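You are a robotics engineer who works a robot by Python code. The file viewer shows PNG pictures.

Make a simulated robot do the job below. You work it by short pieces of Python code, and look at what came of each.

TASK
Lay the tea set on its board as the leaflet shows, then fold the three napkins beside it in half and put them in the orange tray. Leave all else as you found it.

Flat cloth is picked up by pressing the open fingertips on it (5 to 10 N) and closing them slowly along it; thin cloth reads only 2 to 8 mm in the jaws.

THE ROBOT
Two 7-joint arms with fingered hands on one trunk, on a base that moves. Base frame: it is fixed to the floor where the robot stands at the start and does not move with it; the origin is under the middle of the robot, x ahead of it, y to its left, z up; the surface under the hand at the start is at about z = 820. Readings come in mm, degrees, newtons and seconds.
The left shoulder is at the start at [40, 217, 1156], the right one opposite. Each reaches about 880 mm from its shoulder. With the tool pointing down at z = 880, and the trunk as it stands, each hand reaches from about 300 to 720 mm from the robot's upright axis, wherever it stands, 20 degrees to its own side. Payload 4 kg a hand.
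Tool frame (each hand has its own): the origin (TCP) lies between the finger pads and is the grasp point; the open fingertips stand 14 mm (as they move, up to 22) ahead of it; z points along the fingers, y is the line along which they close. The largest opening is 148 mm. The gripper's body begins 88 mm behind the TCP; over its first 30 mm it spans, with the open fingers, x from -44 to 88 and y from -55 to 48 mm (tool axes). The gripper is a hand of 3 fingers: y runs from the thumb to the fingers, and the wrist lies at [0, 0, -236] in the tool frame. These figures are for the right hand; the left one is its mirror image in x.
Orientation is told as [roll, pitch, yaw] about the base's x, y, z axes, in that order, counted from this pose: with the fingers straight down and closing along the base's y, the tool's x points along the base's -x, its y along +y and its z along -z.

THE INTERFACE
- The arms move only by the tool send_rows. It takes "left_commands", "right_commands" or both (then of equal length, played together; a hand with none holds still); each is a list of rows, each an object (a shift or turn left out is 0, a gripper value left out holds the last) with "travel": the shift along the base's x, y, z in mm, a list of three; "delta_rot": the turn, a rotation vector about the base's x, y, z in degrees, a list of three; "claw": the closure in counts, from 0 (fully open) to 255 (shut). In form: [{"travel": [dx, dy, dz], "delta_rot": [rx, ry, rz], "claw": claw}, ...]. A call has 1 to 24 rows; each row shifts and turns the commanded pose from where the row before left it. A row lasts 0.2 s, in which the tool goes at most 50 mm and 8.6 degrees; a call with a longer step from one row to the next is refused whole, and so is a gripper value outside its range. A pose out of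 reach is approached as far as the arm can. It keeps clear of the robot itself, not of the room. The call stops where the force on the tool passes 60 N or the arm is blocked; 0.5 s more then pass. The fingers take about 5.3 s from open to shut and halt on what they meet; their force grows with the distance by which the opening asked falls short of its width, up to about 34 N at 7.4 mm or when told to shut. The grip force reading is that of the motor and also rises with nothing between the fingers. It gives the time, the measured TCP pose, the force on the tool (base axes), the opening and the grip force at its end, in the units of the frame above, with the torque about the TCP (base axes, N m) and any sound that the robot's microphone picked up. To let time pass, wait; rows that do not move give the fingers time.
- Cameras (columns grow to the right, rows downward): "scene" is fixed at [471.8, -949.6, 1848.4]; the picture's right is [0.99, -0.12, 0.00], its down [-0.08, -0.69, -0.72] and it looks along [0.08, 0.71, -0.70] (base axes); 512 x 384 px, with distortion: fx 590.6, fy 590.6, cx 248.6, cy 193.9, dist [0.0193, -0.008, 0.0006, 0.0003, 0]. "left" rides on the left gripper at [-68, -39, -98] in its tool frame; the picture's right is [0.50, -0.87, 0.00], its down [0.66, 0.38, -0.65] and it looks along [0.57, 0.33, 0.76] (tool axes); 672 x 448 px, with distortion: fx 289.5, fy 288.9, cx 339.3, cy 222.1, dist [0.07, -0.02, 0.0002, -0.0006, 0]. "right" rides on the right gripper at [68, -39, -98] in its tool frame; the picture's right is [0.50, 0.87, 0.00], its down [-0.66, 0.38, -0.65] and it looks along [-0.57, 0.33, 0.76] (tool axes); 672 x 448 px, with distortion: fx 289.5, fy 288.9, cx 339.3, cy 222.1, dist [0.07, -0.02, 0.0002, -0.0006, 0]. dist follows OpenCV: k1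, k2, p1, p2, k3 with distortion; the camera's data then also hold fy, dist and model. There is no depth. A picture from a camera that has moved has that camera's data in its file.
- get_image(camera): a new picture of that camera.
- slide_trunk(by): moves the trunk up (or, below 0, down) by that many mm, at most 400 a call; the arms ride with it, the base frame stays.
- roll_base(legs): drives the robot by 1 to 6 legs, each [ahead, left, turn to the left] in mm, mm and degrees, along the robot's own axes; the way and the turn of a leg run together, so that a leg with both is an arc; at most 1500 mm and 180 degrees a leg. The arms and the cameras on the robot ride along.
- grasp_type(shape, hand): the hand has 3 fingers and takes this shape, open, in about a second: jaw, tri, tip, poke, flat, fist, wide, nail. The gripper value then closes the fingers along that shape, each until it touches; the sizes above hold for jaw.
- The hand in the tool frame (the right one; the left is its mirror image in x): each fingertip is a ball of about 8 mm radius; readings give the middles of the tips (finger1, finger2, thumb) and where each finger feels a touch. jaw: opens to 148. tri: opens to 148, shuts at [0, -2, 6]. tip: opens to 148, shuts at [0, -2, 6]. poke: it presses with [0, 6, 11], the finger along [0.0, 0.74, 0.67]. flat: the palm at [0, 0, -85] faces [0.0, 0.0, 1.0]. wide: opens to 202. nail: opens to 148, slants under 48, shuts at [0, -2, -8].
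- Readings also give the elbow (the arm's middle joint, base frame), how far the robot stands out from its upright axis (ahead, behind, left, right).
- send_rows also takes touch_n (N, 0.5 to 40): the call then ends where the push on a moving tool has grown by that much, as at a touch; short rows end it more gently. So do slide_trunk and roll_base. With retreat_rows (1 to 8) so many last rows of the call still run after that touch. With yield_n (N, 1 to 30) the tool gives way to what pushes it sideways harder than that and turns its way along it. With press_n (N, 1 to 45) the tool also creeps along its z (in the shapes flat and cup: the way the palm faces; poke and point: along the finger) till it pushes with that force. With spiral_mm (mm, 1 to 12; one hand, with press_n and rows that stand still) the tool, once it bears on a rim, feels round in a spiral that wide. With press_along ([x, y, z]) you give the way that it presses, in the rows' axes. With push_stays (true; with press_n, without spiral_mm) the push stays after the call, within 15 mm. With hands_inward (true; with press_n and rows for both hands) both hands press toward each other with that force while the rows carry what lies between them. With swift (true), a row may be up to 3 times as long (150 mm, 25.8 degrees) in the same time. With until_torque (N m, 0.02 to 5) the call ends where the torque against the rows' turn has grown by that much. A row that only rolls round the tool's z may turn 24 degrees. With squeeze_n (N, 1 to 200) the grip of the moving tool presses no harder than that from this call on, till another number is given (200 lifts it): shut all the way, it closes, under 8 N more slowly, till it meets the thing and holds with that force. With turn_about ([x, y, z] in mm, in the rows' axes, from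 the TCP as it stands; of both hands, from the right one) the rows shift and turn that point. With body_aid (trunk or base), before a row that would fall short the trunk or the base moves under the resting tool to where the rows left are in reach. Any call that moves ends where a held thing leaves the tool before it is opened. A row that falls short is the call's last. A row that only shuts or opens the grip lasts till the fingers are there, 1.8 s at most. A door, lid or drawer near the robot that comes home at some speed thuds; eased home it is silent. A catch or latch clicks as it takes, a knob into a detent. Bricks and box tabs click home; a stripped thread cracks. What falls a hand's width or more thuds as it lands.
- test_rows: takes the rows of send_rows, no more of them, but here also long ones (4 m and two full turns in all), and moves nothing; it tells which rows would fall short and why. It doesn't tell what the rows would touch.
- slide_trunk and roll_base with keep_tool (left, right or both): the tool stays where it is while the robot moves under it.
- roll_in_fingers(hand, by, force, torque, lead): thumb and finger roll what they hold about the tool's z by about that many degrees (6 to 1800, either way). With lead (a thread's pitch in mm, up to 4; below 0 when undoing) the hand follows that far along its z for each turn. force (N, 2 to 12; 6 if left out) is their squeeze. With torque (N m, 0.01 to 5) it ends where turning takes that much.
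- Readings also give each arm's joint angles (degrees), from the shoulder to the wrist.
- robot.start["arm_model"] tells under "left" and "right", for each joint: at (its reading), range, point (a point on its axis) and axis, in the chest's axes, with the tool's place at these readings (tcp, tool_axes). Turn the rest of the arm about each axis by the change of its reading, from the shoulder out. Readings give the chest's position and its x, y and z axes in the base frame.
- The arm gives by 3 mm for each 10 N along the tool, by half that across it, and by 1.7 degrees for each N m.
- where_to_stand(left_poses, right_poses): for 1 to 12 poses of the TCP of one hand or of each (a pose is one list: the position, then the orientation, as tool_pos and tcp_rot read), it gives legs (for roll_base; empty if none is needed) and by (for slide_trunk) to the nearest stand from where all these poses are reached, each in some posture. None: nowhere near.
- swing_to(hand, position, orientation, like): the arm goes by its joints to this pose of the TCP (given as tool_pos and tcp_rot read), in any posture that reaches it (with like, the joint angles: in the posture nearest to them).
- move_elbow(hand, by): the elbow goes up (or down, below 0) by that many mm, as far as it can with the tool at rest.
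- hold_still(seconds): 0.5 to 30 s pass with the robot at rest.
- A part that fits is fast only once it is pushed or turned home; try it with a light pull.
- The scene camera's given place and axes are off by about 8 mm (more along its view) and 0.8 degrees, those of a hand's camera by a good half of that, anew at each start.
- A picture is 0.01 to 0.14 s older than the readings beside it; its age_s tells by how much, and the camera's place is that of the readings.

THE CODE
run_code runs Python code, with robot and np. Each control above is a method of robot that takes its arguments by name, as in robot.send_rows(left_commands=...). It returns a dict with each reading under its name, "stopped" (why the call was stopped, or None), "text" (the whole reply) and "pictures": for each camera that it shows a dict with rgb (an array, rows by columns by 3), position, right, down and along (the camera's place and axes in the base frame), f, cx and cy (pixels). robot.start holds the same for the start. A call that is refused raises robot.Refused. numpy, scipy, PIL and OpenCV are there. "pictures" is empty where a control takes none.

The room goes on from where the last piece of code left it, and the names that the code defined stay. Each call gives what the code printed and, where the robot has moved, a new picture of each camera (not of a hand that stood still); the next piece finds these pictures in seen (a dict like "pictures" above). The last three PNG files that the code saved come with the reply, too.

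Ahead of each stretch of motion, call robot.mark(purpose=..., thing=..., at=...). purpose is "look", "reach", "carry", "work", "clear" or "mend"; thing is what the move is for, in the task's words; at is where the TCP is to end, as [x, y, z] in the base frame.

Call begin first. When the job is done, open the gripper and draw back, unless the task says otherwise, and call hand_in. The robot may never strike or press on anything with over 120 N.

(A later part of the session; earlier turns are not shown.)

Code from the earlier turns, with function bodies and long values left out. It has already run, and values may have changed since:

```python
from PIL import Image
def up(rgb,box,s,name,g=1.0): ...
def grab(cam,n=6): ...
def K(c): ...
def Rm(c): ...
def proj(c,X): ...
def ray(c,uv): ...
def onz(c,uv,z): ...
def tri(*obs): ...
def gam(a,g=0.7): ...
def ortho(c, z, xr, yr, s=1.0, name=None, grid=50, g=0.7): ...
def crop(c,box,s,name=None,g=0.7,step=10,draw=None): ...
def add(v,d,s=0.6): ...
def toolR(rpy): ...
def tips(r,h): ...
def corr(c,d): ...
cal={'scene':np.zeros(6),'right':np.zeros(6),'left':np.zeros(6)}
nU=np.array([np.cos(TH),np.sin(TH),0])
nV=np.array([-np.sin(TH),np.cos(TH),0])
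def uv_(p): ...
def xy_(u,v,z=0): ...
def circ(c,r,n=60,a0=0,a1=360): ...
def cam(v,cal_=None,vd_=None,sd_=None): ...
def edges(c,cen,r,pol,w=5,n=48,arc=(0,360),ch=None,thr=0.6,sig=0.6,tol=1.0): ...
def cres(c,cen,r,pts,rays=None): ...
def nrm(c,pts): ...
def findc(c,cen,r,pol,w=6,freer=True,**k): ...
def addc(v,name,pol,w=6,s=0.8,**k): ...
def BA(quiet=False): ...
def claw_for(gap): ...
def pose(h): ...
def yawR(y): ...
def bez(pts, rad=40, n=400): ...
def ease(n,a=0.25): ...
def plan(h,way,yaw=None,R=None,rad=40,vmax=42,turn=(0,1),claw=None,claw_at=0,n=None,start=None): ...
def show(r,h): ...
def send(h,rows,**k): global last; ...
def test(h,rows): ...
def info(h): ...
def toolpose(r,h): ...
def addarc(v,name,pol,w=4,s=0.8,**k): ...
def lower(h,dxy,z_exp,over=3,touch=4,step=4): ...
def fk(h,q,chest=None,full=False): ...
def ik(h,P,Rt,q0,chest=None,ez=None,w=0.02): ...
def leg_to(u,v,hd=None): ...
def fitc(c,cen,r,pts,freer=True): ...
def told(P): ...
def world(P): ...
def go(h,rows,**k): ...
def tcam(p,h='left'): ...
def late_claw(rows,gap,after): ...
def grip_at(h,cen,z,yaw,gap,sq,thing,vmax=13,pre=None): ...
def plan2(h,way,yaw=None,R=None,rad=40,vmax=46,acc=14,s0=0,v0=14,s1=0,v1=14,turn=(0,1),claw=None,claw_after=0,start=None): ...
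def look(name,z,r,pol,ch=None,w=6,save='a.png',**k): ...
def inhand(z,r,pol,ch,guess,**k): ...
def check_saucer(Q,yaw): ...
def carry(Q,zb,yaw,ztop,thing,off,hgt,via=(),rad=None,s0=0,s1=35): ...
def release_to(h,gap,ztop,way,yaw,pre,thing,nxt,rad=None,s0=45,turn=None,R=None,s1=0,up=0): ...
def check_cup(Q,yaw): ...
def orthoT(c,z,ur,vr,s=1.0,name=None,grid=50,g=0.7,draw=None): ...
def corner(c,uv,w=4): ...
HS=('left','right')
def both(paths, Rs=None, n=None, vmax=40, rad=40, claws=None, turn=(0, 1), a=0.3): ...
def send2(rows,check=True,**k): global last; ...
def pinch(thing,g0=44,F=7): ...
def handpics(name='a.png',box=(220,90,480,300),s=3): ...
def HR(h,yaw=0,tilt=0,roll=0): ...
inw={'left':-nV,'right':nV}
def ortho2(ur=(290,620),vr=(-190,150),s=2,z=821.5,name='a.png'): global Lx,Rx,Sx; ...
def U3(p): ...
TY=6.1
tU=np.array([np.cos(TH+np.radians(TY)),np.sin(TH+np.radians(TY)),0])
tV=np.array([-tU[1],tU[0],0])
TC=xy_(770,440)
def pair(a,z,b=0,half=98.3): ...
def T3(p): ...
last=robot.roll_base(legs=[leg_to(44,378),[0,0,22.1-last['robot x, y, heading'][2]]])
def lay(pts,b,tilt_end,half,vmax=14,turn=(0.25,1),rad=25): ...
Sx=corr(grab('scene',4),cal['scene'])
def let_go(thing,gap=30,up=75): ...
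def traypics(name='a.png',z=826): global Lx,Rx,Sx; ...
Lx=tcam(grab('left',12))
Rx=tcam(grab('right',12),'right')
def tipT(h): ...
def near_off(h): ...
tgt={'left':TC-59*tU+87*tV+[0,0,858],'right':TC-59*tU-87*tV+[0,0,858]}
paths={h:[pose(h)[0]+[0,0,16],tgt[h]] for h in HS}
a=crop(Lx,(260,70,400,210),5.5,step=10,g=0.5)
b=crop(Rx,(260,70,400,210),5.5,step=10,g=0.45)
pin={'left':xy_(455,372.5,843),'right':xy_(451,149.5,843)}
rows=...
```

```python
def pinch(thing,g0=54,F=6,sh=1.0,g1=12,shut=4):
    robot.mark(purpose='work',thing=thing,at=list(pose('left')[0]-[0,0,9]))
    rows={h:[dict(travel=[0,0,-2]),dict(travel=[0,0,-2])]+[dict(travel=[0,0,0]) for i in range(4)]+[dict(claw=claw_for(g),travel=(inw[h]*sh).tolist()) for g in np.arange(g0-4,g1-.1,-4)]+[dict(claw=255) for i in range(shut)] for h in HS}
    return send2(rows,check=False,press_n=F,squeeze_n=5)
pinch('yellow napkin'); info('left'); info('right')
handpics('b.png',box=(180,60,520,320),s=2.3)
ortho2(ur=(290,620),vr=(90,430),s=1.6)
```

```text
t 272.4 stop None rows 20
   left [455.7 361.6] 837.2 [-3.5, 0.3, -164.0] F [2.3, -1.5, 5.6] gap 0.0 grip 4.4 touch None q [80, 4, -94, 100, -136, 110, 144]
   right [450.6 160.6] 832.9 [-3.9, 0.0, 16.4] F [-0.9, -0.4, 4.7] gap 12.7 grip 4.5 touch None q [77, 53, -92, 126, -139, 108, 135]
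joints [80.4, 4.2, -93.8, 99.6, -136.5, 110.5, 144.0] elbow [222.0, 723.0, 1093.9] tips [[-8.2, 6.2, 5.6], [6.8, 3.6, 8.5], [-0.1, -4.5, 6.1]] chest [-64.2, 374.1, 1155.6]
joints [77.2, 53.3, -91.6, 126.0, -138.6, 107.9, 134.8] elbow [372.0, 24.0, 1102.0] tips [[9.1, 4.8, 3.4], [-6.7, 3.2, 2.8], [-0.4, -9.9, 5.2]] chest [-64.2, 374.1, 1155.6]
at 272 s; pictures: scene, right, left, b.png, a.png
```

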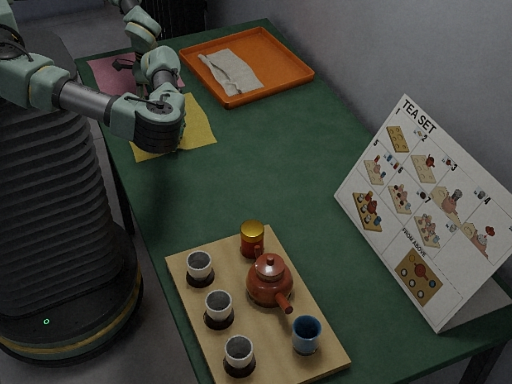

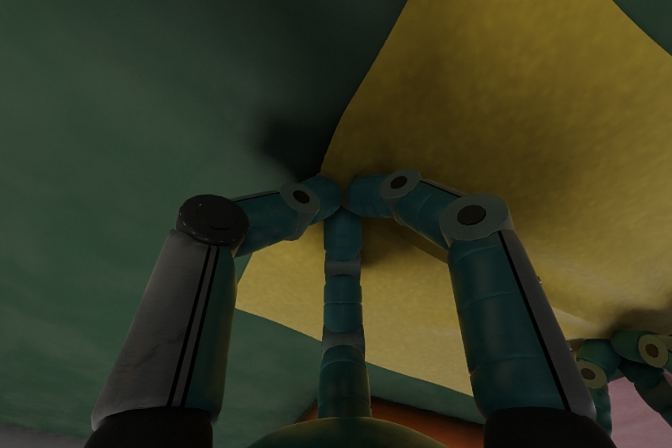

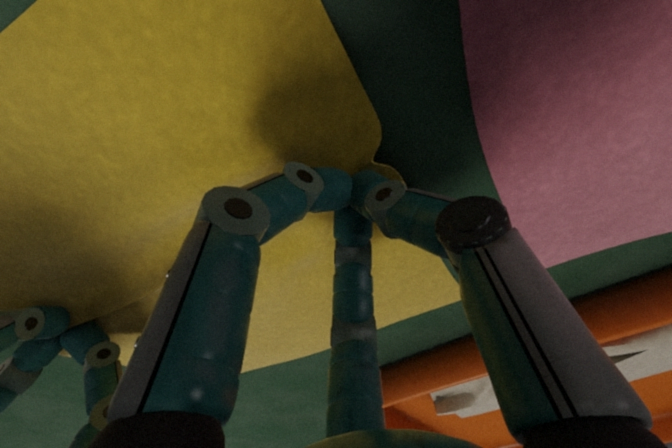

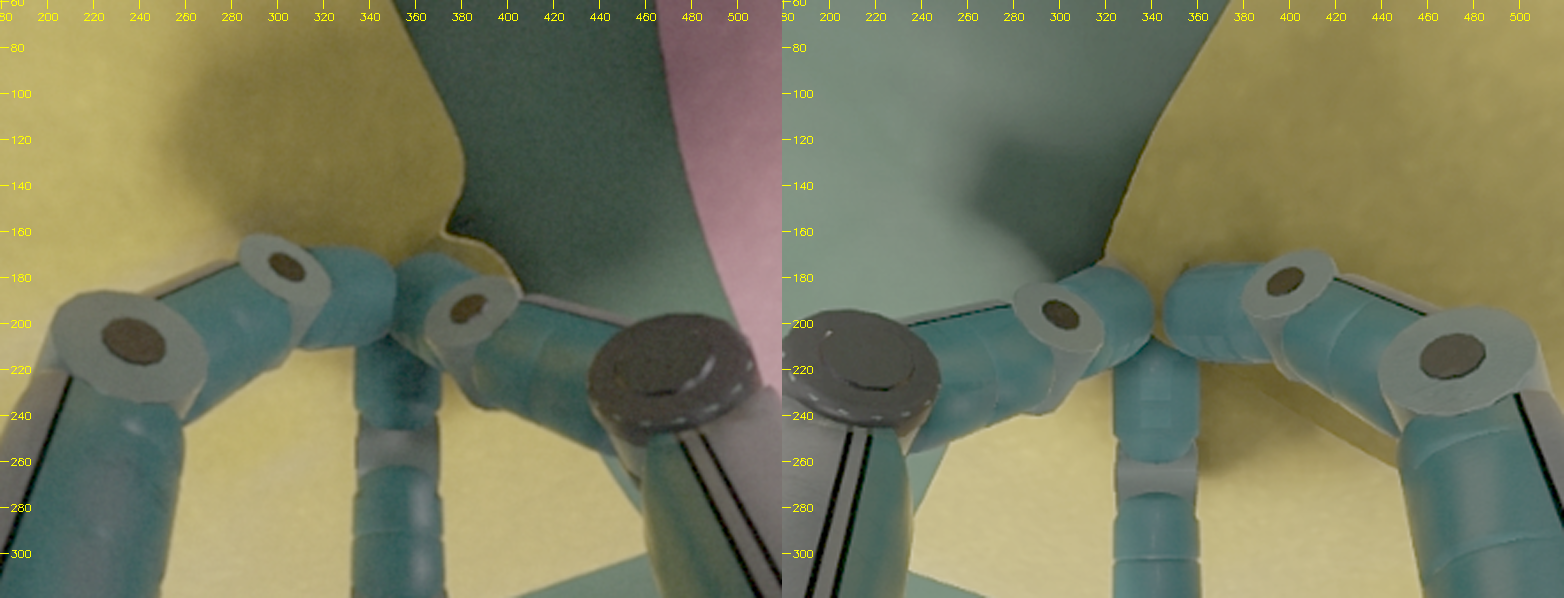

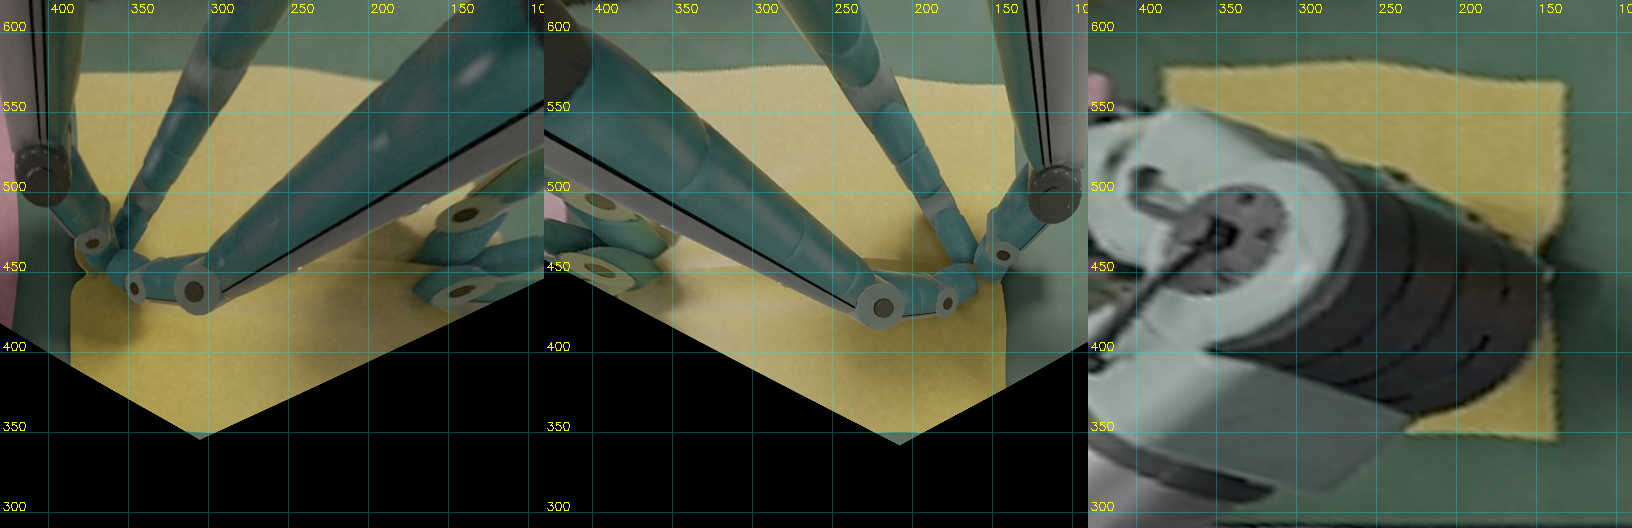

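```python
pin={'left':xy_(461,369,847),'right':xy_(457,151,847)}
robot.mark(purpose='mend',thing='yellow napkin',at=list(pin['left']))
rows=both({h:[pose(h)[0]+[0,0,14],pin[h]+[0,0,1]] for h in HS},{h:HR(h,-1,0,4) for h in HS},n=12,rad=5,turn=(0.25,1))
for h in HS:
    rows[h]=[dict(claw=claw_for(22),travel=[0,0,1.0]) for i in range(3)]+rows[h]
    rows[h][-1]['travel'][2]-=3
    for r_ in rows[h][3:]: r_['claw']=claw_for(64)
send2(rows)
handpics('b.png',box=(180,60,520,320),s=2.3)
ortho2(ur=(290,620),vr=(90,430),s=1.6)
```

```text
t 277.4 stop None rows 15
   left [459.5 369.8] 845.3 [-4.3, 0.1, -164.1] F [-0.4, 0.2, 1.1] gap 64.2 grip 0.1 touch None q [82, 5, -94, 100, -136, 111, 143]
   right [457.  151.3] 846.3 [-3.9, 0.1, 15.8] F [0.0, 0.0, -0.3] gap 62.6 grip 0.2 touch None q [79, 55, -91, 125, -137, 109, 133]
at 277 s; pictures: scene, right, left, b.png, a.png
```

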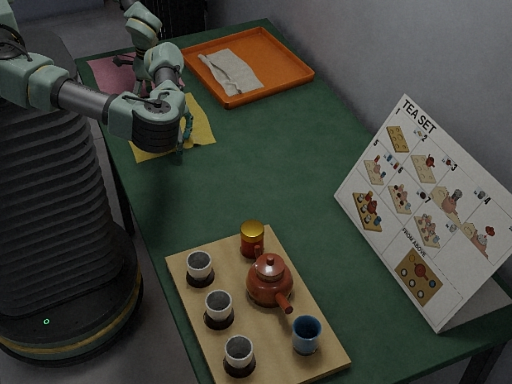

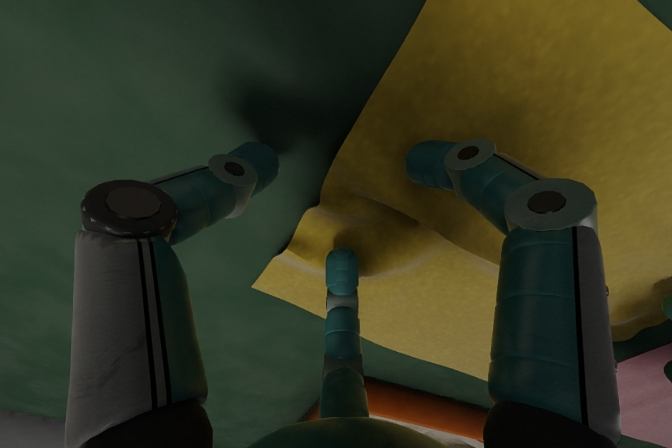

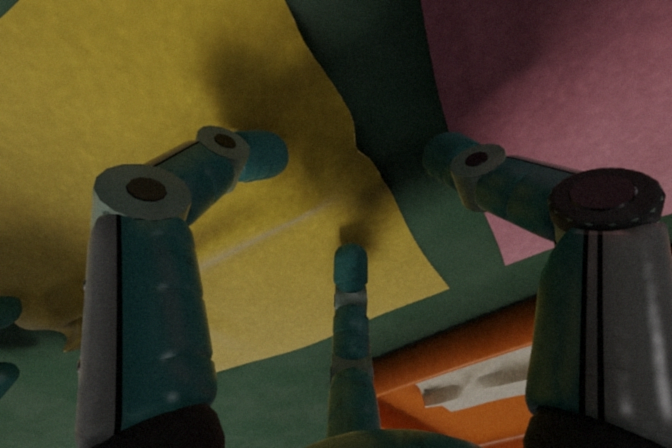

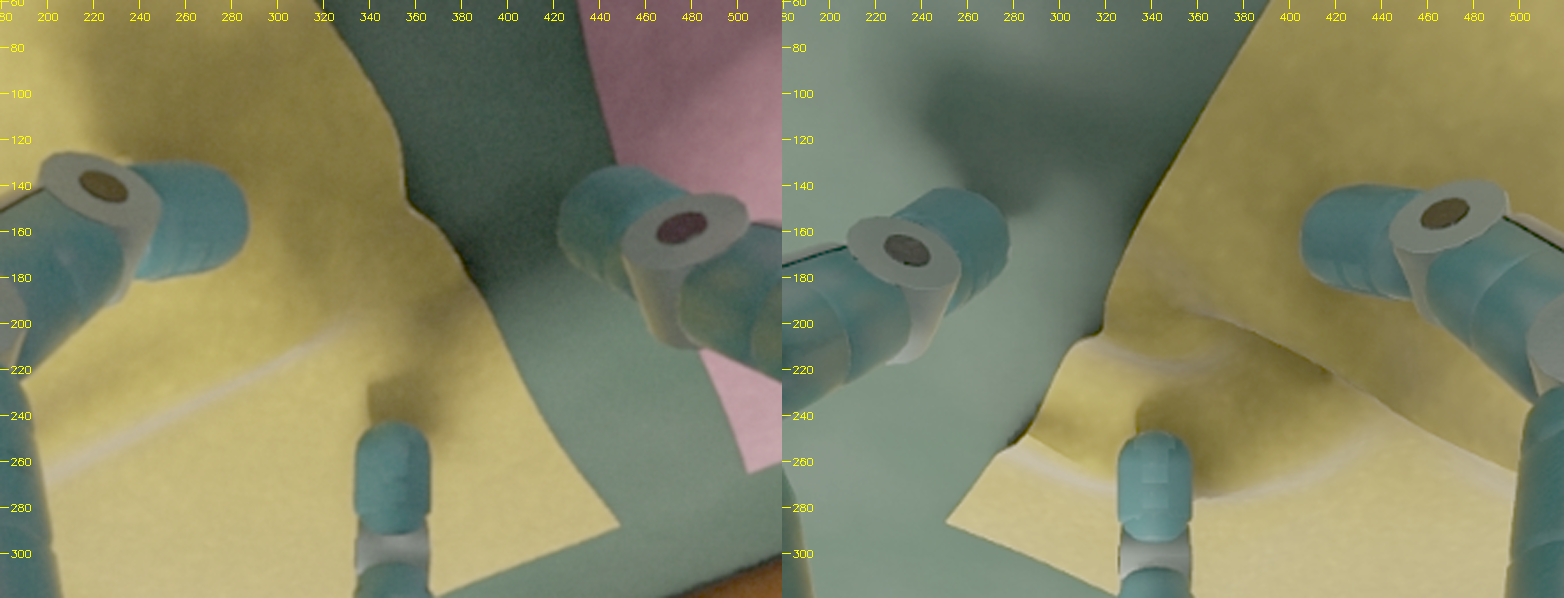

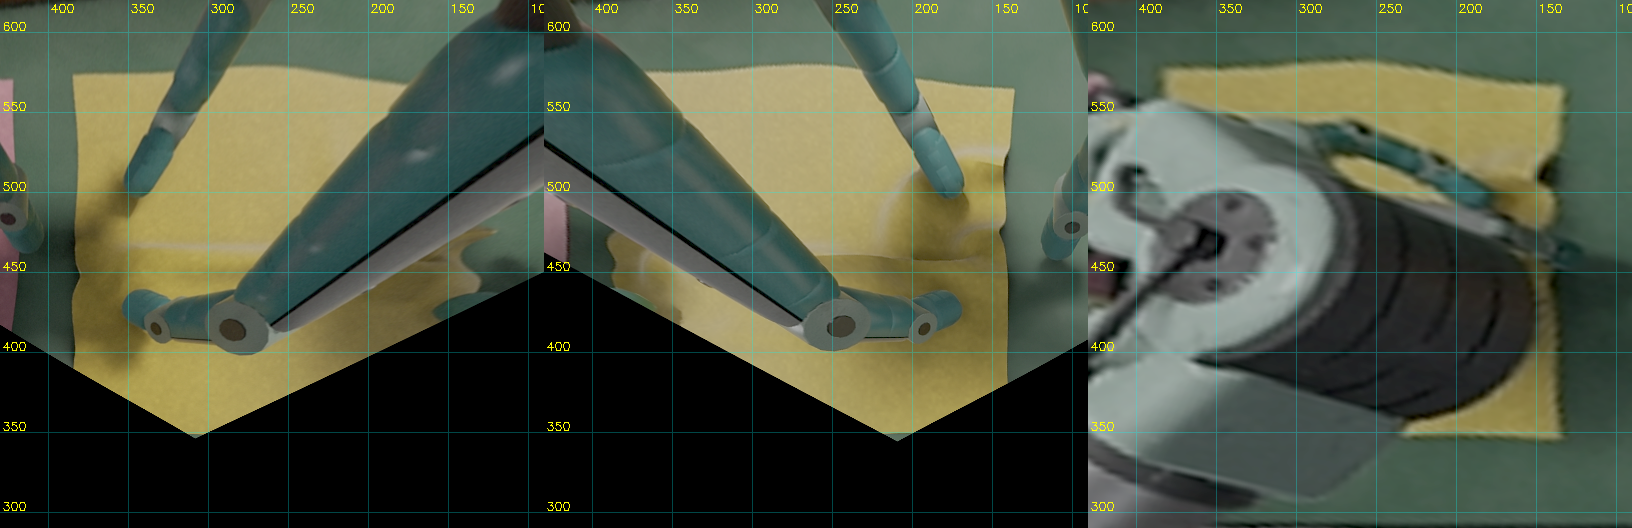

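```python
T0={h:np.array(last[h+'_ft_torque']) for h in HS}; F0={h:np.array(last[h+'_ft_force']) for h in HS}
d={'left':nU*3,'right':nU*7}
robot.mark(purpose='work',thing='yellow napkin',at=list(pose('left')[0]+d['left']-[0,0,9]))
rows={h:[dict(travel=(d[h]*0.5+[0,0,-1]).tolist()),dict(travel=(d[h]*0.5+[0,0,-2]).tolist())]+[dict(travel=[0,0,0]) for i in range(7)] for h in HS}
send2(rows,check=False,press_n=9)
def share():
    for h in HS:
        F=np.array(last[h+'_ft_force'])-F0[h]; T=np.array(last[h+'_ft_torque'])-T0[h]
        # centre of pressure from the TCP, the contact lying 15 mm under it
        print(h,'F',F.round(1),'cop u %.0f v %.0f'%((-(T@nV)*1000-15*(F@nU))/F[2],((T@nU)*1000-15*(F@nV))/F[2]))
share()
```

```text
t 279.7 stop None rows 9
   left [462.4 370.1] 836.5 [-3.9, 0.1, -164.2] F [-1.1, 0.8, 9.5] gap 63.5 grip 0.1 touch None q [81, 5, -94, 98, -136, 110, 142]
   right [464.2 150.8] 836.5 [-3.5, 0.0, 15.8] F [-1.0, -1.5, 9.1] gap 62.9 grip 0.0 touch [[33.1, 24.4, 15.2], [-32.0, 24.0, 15.7], None] q [78, 54, -91, 123, -137, 107, 132]
left F [-0.7  0.6  8.4] cop u -7 v -23
right F [-1.  -1.5  9.4] cop u 4 v 16
at 280 s; pictures: scene, right, left
```

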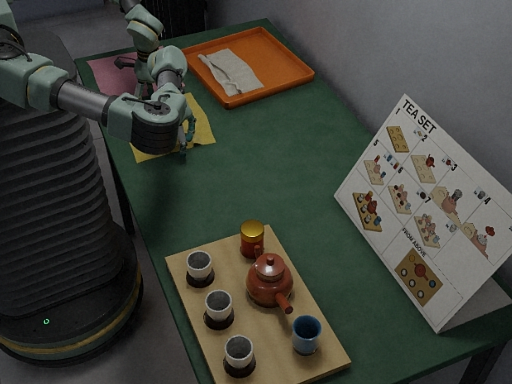

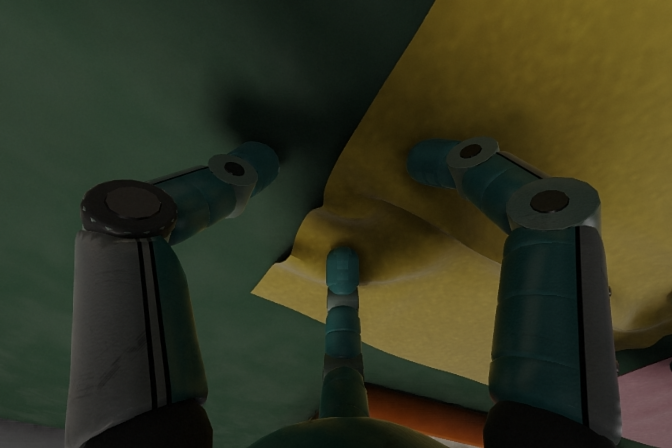

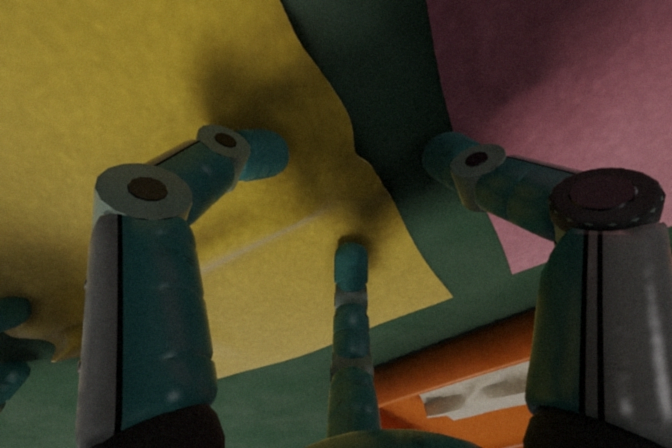

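```python
rows={h:[dict(claw=claw_for(g),travel=(inw[h]*0.9).tolist()) for g in np.arange(60,35,-4)] for h in HS}
send2(rows,check=False,press_n=8,squeeze_n=5); share()
handpics('b.png',box=(180,60,520,320),s=2.3)
ortho2(ur=(290,620),vr=(90,430),s=1.6)
```

```text
t 282.4 stop None rows 7
   left [461.1 364.2] 833.9 [-4.2, -0.4, -163.9] F [-2.7, -1.2, 6.2] gap 32.2 grip 1.7 touch [[-18.0, 14.2, 13.5], None, None] q [80, 4, -94, 97, -136, 110, 142]
   right [461.6 157.7] 834.2 [-3.9, 0.6, 16.0] F [-4.8, 0.8, 8.5] gap 33.8 grip 2.7 touch [[21.0, 14.2, 14.0], None, None] q [77, 53, -91, 123, -137, 108, 132]
left F [-2.3 -1.4  5.1] cop u 10 v -5
right F [-4.8  0.8  8.8] cop u -38 v 6
at 283 s; pictures: scene, right, left, b.png, a.png
```

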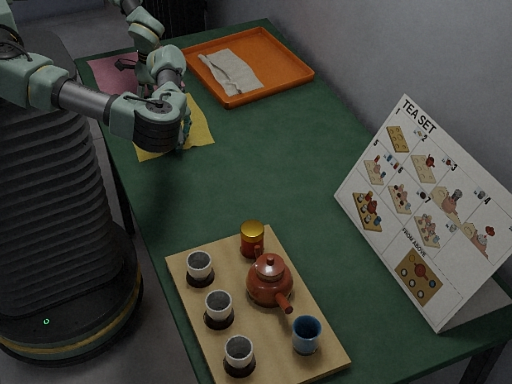

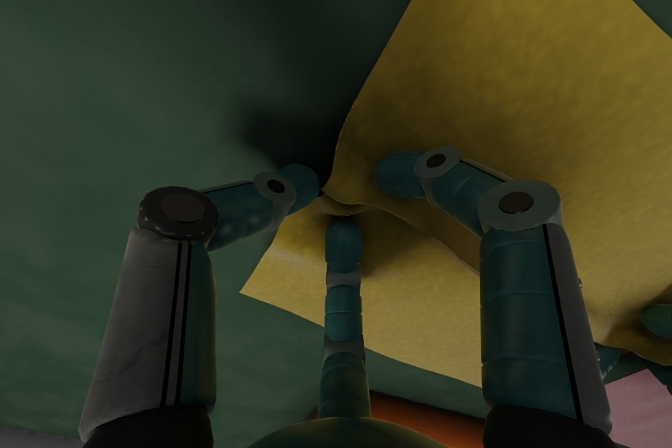

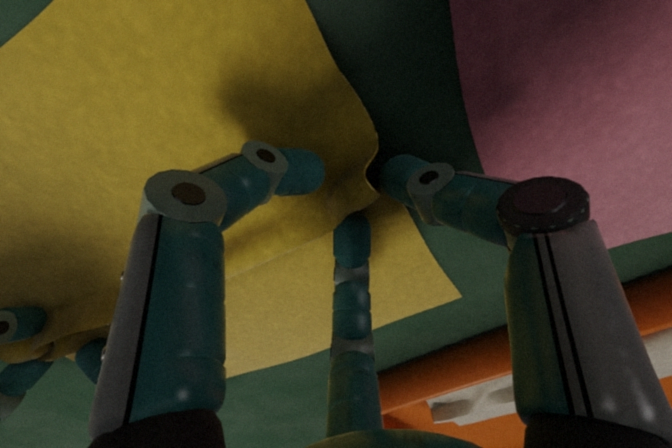

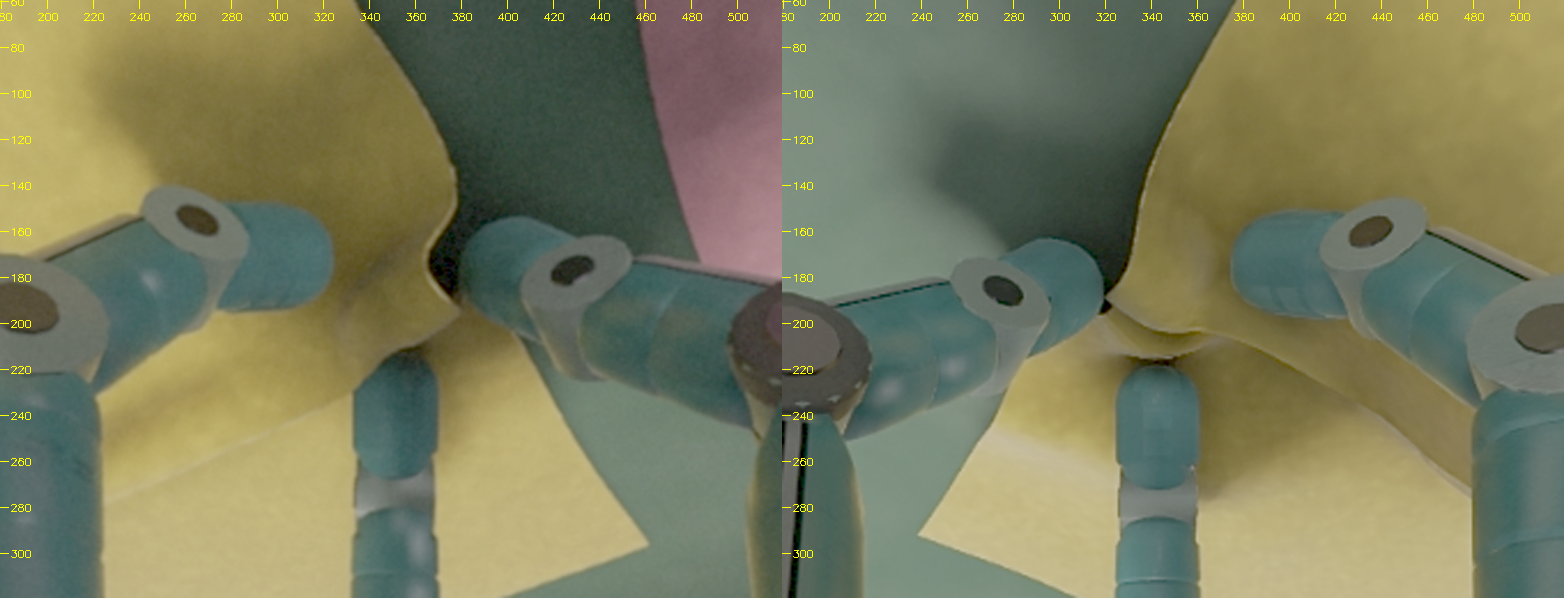

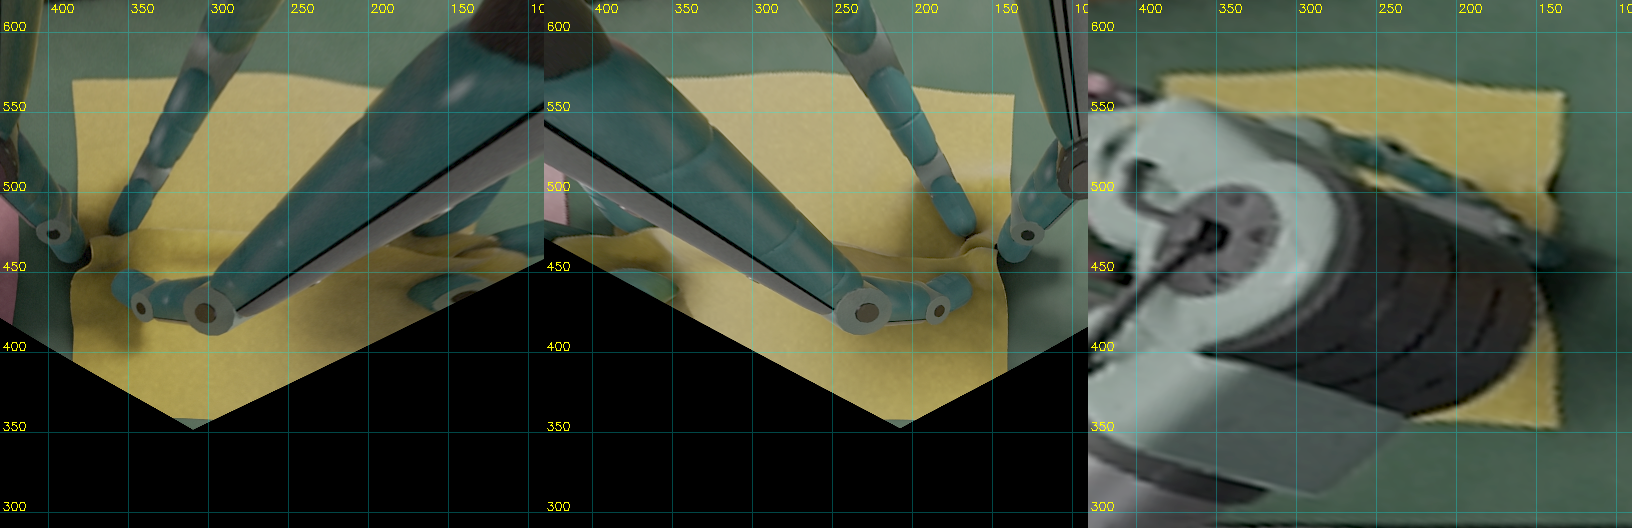

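```python
rows={h:[dict(travel=[0,0,0.5]),dict(travel=[0,0,0])]+[dict(claw=claw_for(g),travel=(inw[h]*0.9+nU*0.4).tolist()) for g in np.arange(28,11,-4)]+[dict(claw=255) for i in range(4)] for h in HS}
send2(rows,check=False,press_n=4,squeeze_n=5); share(); info('left'); info('right')
handpics('b.png',box=(180,60,520,320),s=2.3)
ortho2(ur=(290,620),vr=(90,430),s=1.6)
```

```text
t 286.1 stop None rows 11
   left [464.4 359.5] 832.0 [-4.3, -0.2, -163.8] F [-1.2, -1.3, 5.6] gap 21.4 grip 5.1 touch [[-7.8, 10.8, 12.3], None, None] q [80, 3, -94, 96, -136, 110, 142]
   right [465.1 161.7] 832.7 [-4.1, 0.1, 15.9] F [-1.3, 0.0, 4.2] gap 19.8 grip 5.5 touch None q [77, 52, -91, 123, -138, 108, 133]
left F [-0.8 -1.5  4.5] cop u 6 v -6
right F [-1.3  0.   4.5] cop u -9 v 24
joints [80.4, 3.1, -94.4, 96.1, -135.9, 110.1, 142.1] elbow [224.0, 716.0, 1093.0] tips [[-13.3, 6.7, 2.7], [8.0, 6.0, 2.4], [-0.3, -14.8, 4.4]] chest [-64.7, 374.1, 1155.7]
joints [77.2, 52.2, -91.0, 122.6, -138.2, 108.0, 132.9] elbow [375.0, 30.0, 1101.0] tips [[11.9, 6.3, 3.4], [-8.8, 5.0, 3.3], [-0.1, -13.7, 4.2]] chest [-64.7, 374.1, 1155.7]
at 286 s; pictures: scene, right, left, b.png, a.png
```

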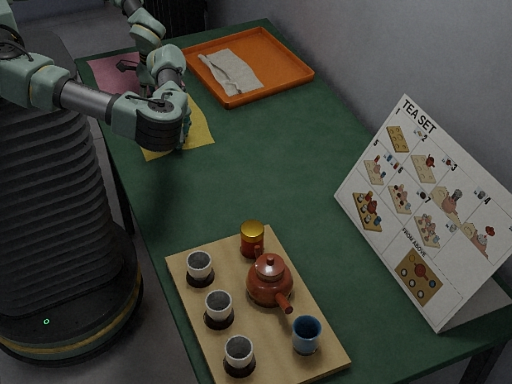

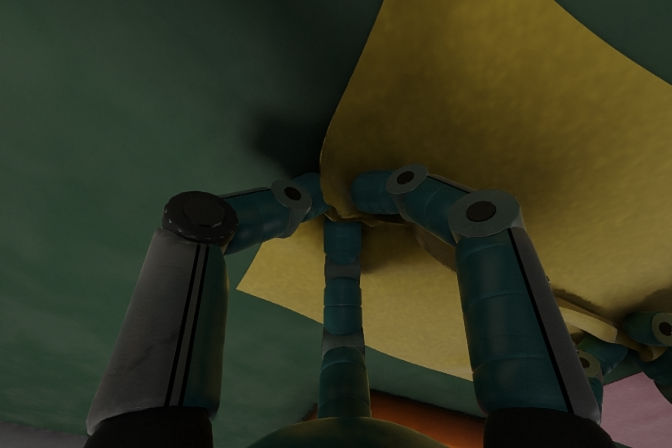

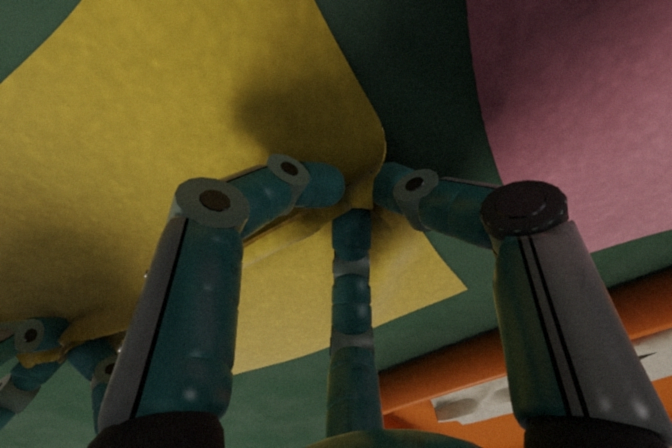

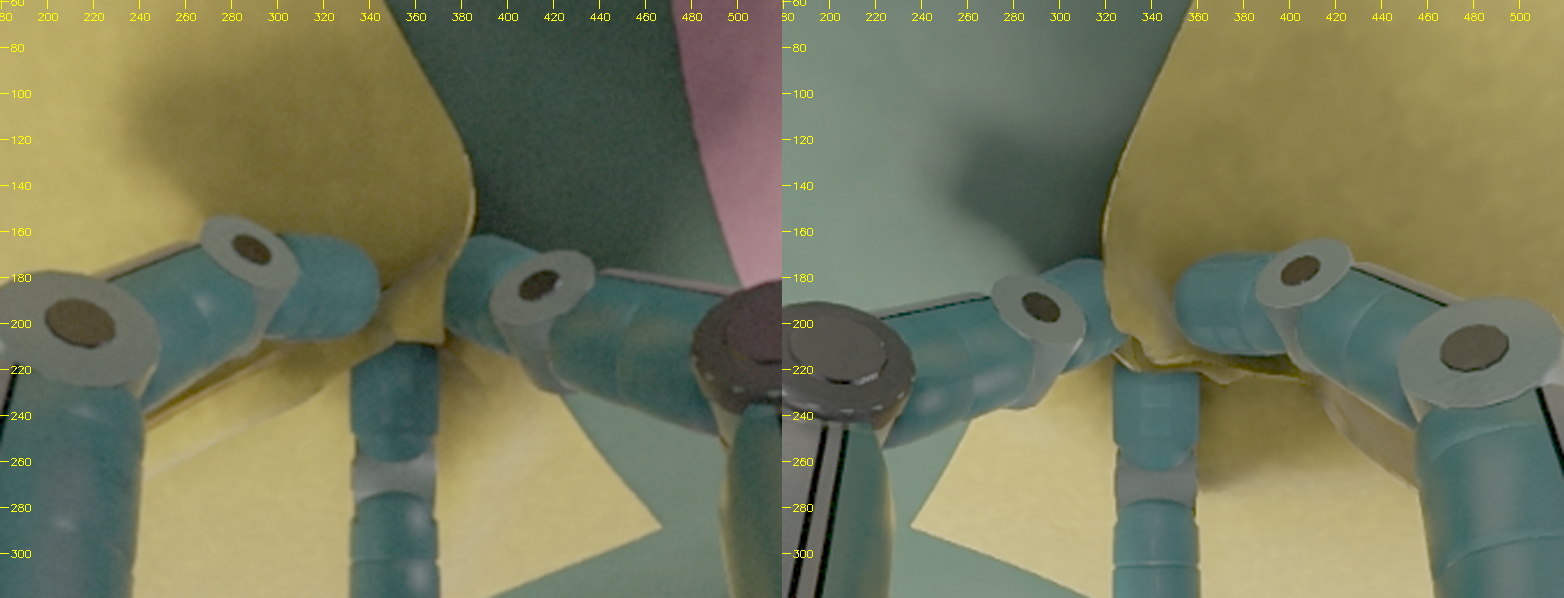

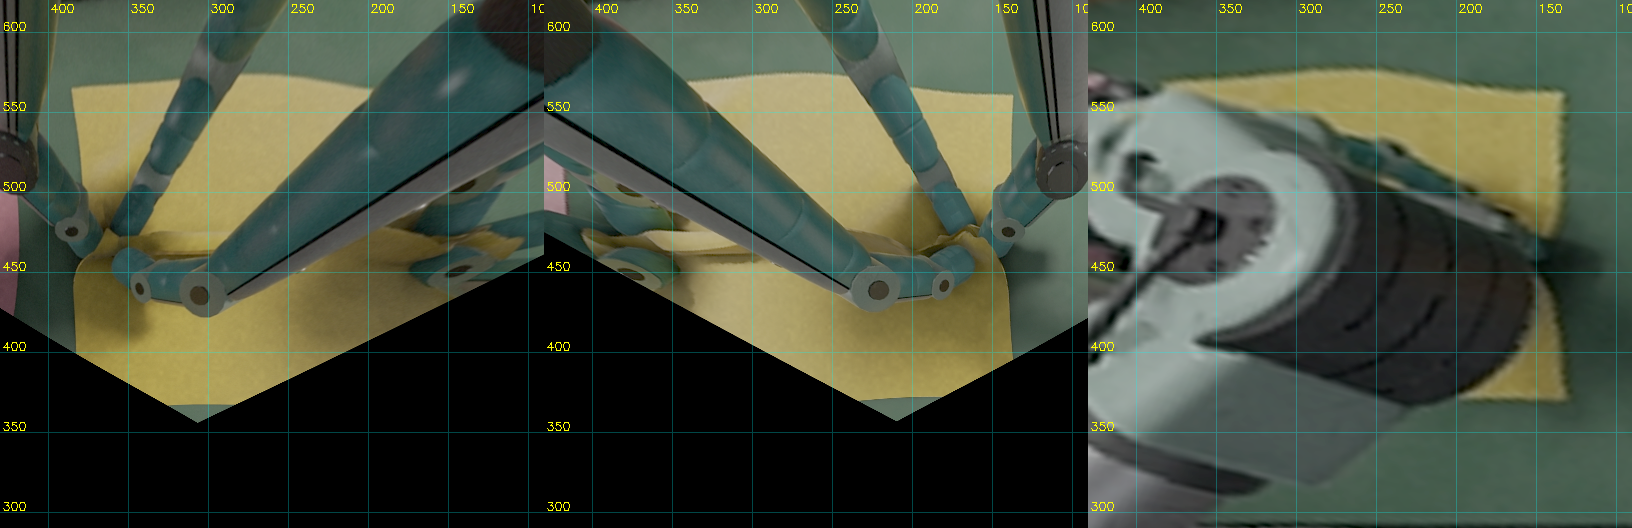

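```python
def lift(thing,z=985):
    robot.mark(purpose='work',thing=thing,at=[*pose('left')[0][:2],z])
    rows=both({h:[np.r_[pose(h)[0][:2],z]+inw[h]*0.5] for h in HS},vmax=14,a=0.35)
    for h in HS: rows[h]=[dict(claw=255),dict(claw=255)]+rows[h]
    return send2(rows,squeeze_n=11)
lift('yellow napkin')
handpics(box=(0,0,672,448),s=1.2)
```

```text
t 290.2 stop None rows 17
   left [465.1 359.7] 982.9 [-4.4, -0.2, -163.8] F [-0.8, -0.1, 0.4] gap 15.2 grip 10.7 touch None q [97, 3, -86, 97, -124, 121, 137]
   right [466.  161.2] 983.3 [-4.1, 0.0, 15.8] F [-0.5, 0.5, 0.0] gap 13.9 grip 11.4 touch None q [96, 52, -85, 124, -126, 125, 124]
at 290 s; pictures: scene, right, left, a.png
```

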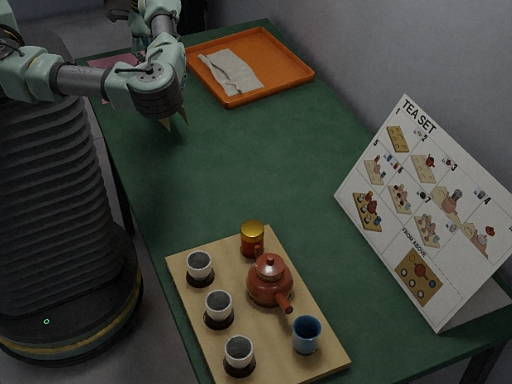

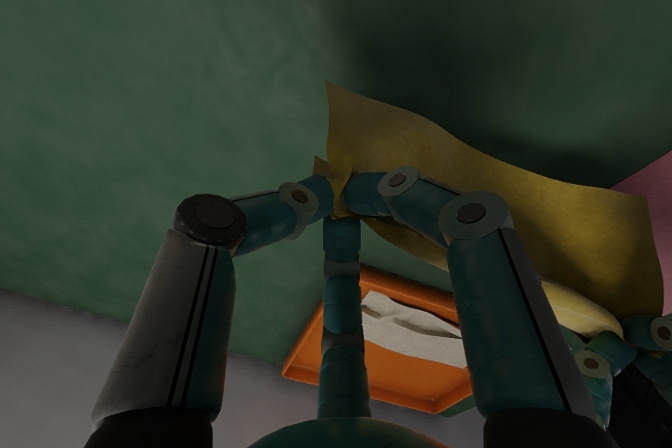

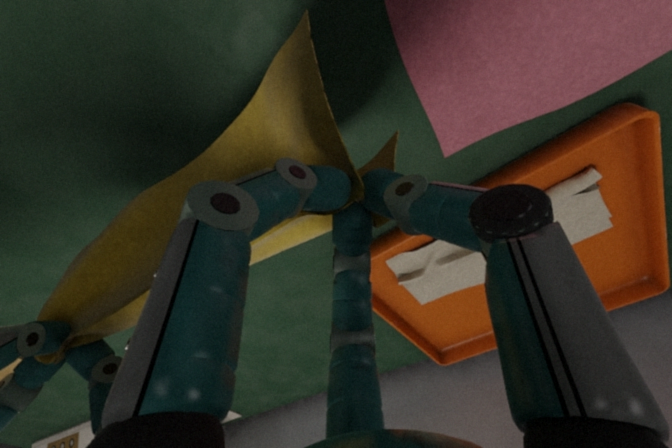

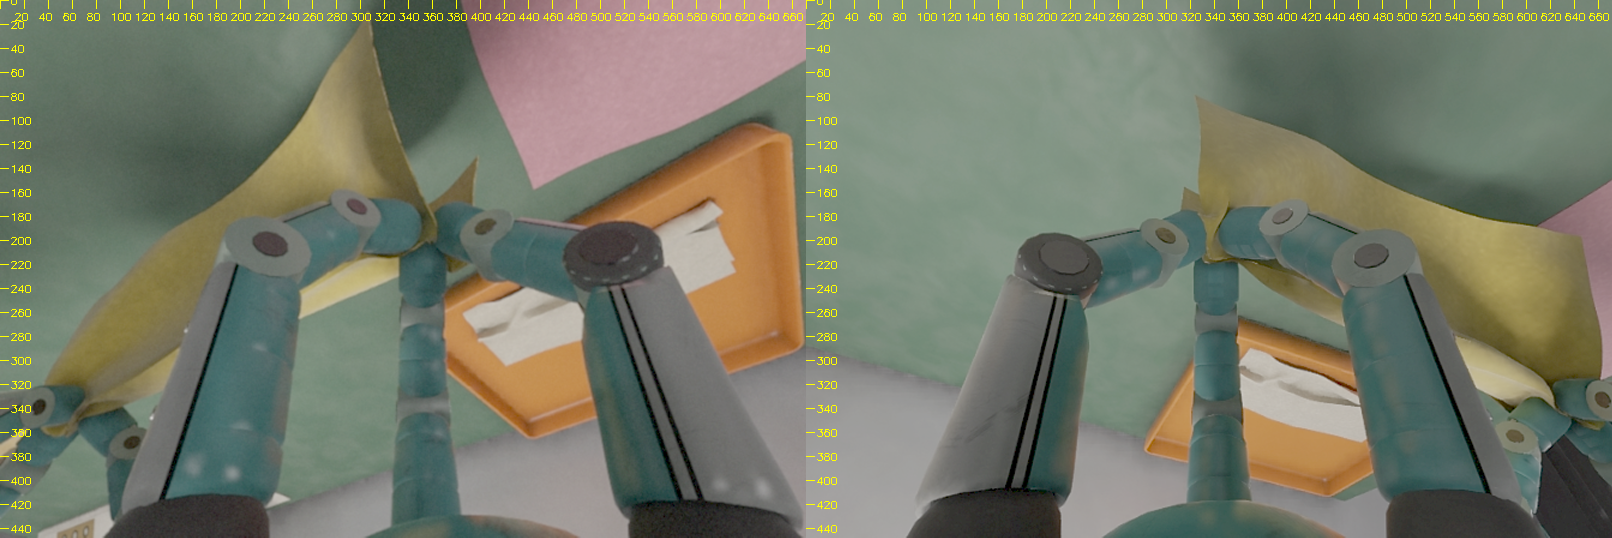

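```python
half=np.linalg.norm(pose('left')[0]-pose('right')[0])/2; print(half)
tgt=pair(104,980,3,half)
rows=both({h:[tgt[h]] for h in HS},{h:HR(h,TY,45,4) for h in HS},vmax=30)
robot.mark(purpose='carry',thing='yellow napkin',at=list(tgt['left']))
send2(rows)
Sx=corr(grab('scene',3),cal['scene'])
dr=[[TC+a*tU+b*tV+[0,0,z] for a in (104,) for b in (-125,125) for z in range(824,990,10)]]
crop(Sx,(200,0,325,110),8,'a.png',step=10,draw=dr)
```

```text
99.25122165494993
t 295.8 stop None rows 20
   left [862.2 553. ] 980.6 [-4.0, 45.0, -157.1] F [0.2, 0.2, -2.5] gap 12.4 grip 10.6 touch None q [88, 3, -85, 35, -145, 67, 116]
   right [887.1 357.8] 979.8 [-4.1, -44.8, 23.1] F [-0.2, -0.4, -0.4] gap 12.7 grip 11.1 touch None q [88, -1, -81, 27, -144, 64, 110]
at 296 s; pictures: scene, right, left, a.png
```

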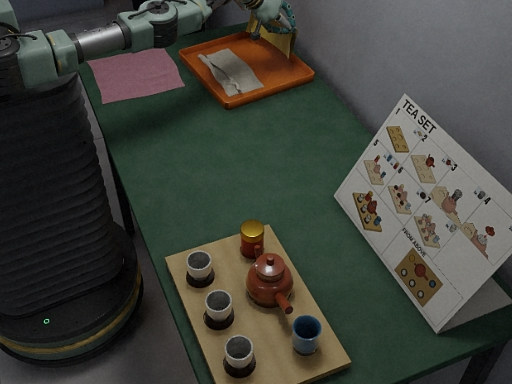

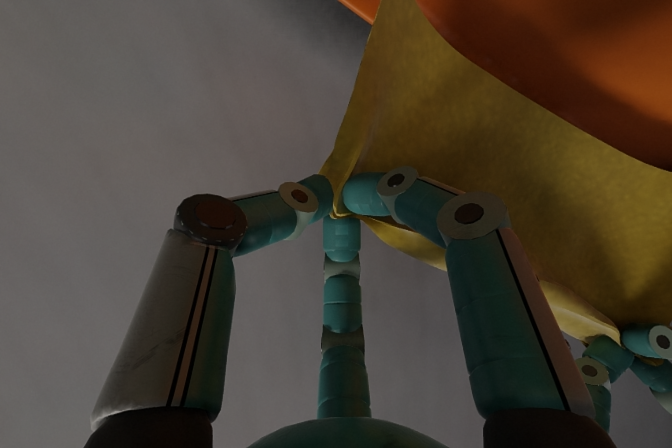

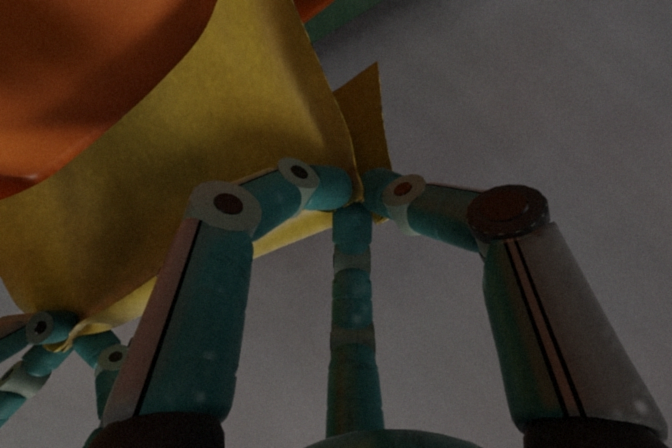

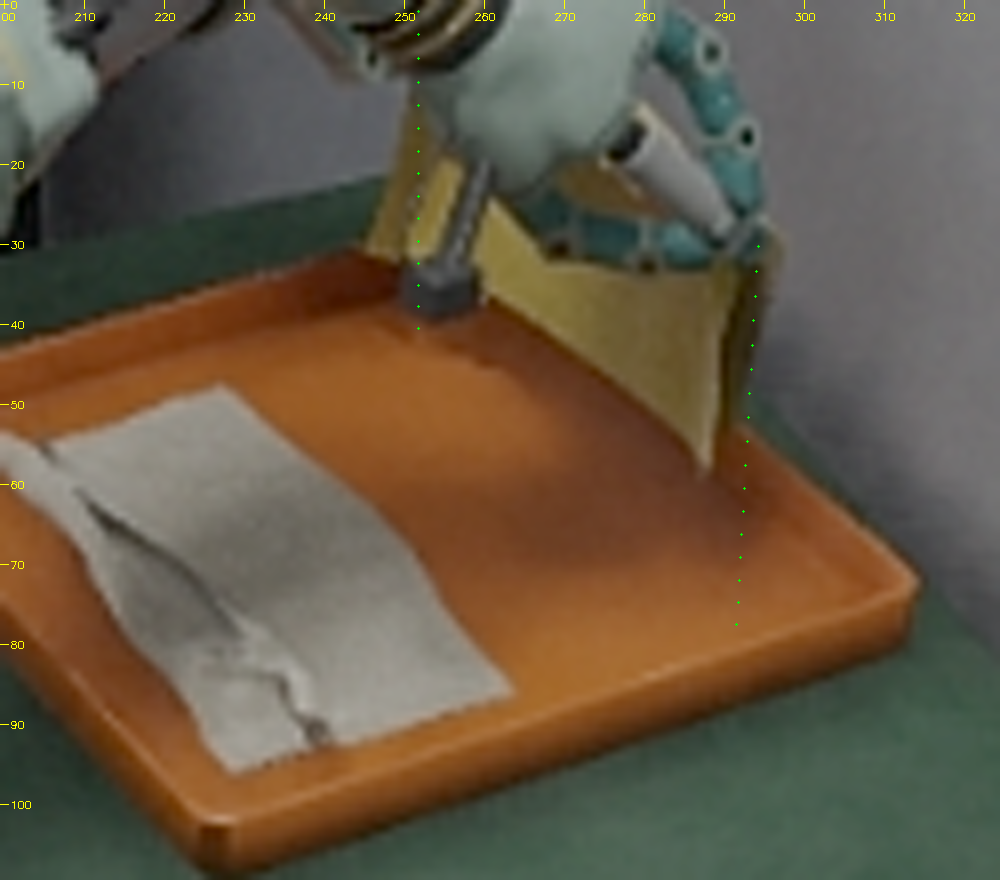

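```python
robot.mark(purpose='carry',thing='yellow napkin',at=list(pair(-28,847,3,half)['left']))
send2(lay([(102,925),(58,893),(18,868),(-28,847)],3,15,half))
Sx=corr(grab('scene',4),cal['scene']); crop(Sx,(170,0,325,115),7,'b.png',step=10)
handpics(box=(100,60,572,400),s=1.6)
```

```text
t 300.9 stop None rows 18
   left [731.1 538.6] 847.1 [-4.1, 14.8, -157.1] F [-0.2, 0.1, -0.1] gap 12.4 grip 11.1 touch None q [84, 8, -94, 48, -131, 88, 108]
   right [749.6 339.1] 847.2 [-3.8, -15.2, 23.2] F [-0.3, 1.0, 0.0] gap 12.7 grip 10.7 touch None q [83, 9, -92, 50, -132, 88, 107]
at 301 s; pictures: scene, right, left, b.png, a.png
```

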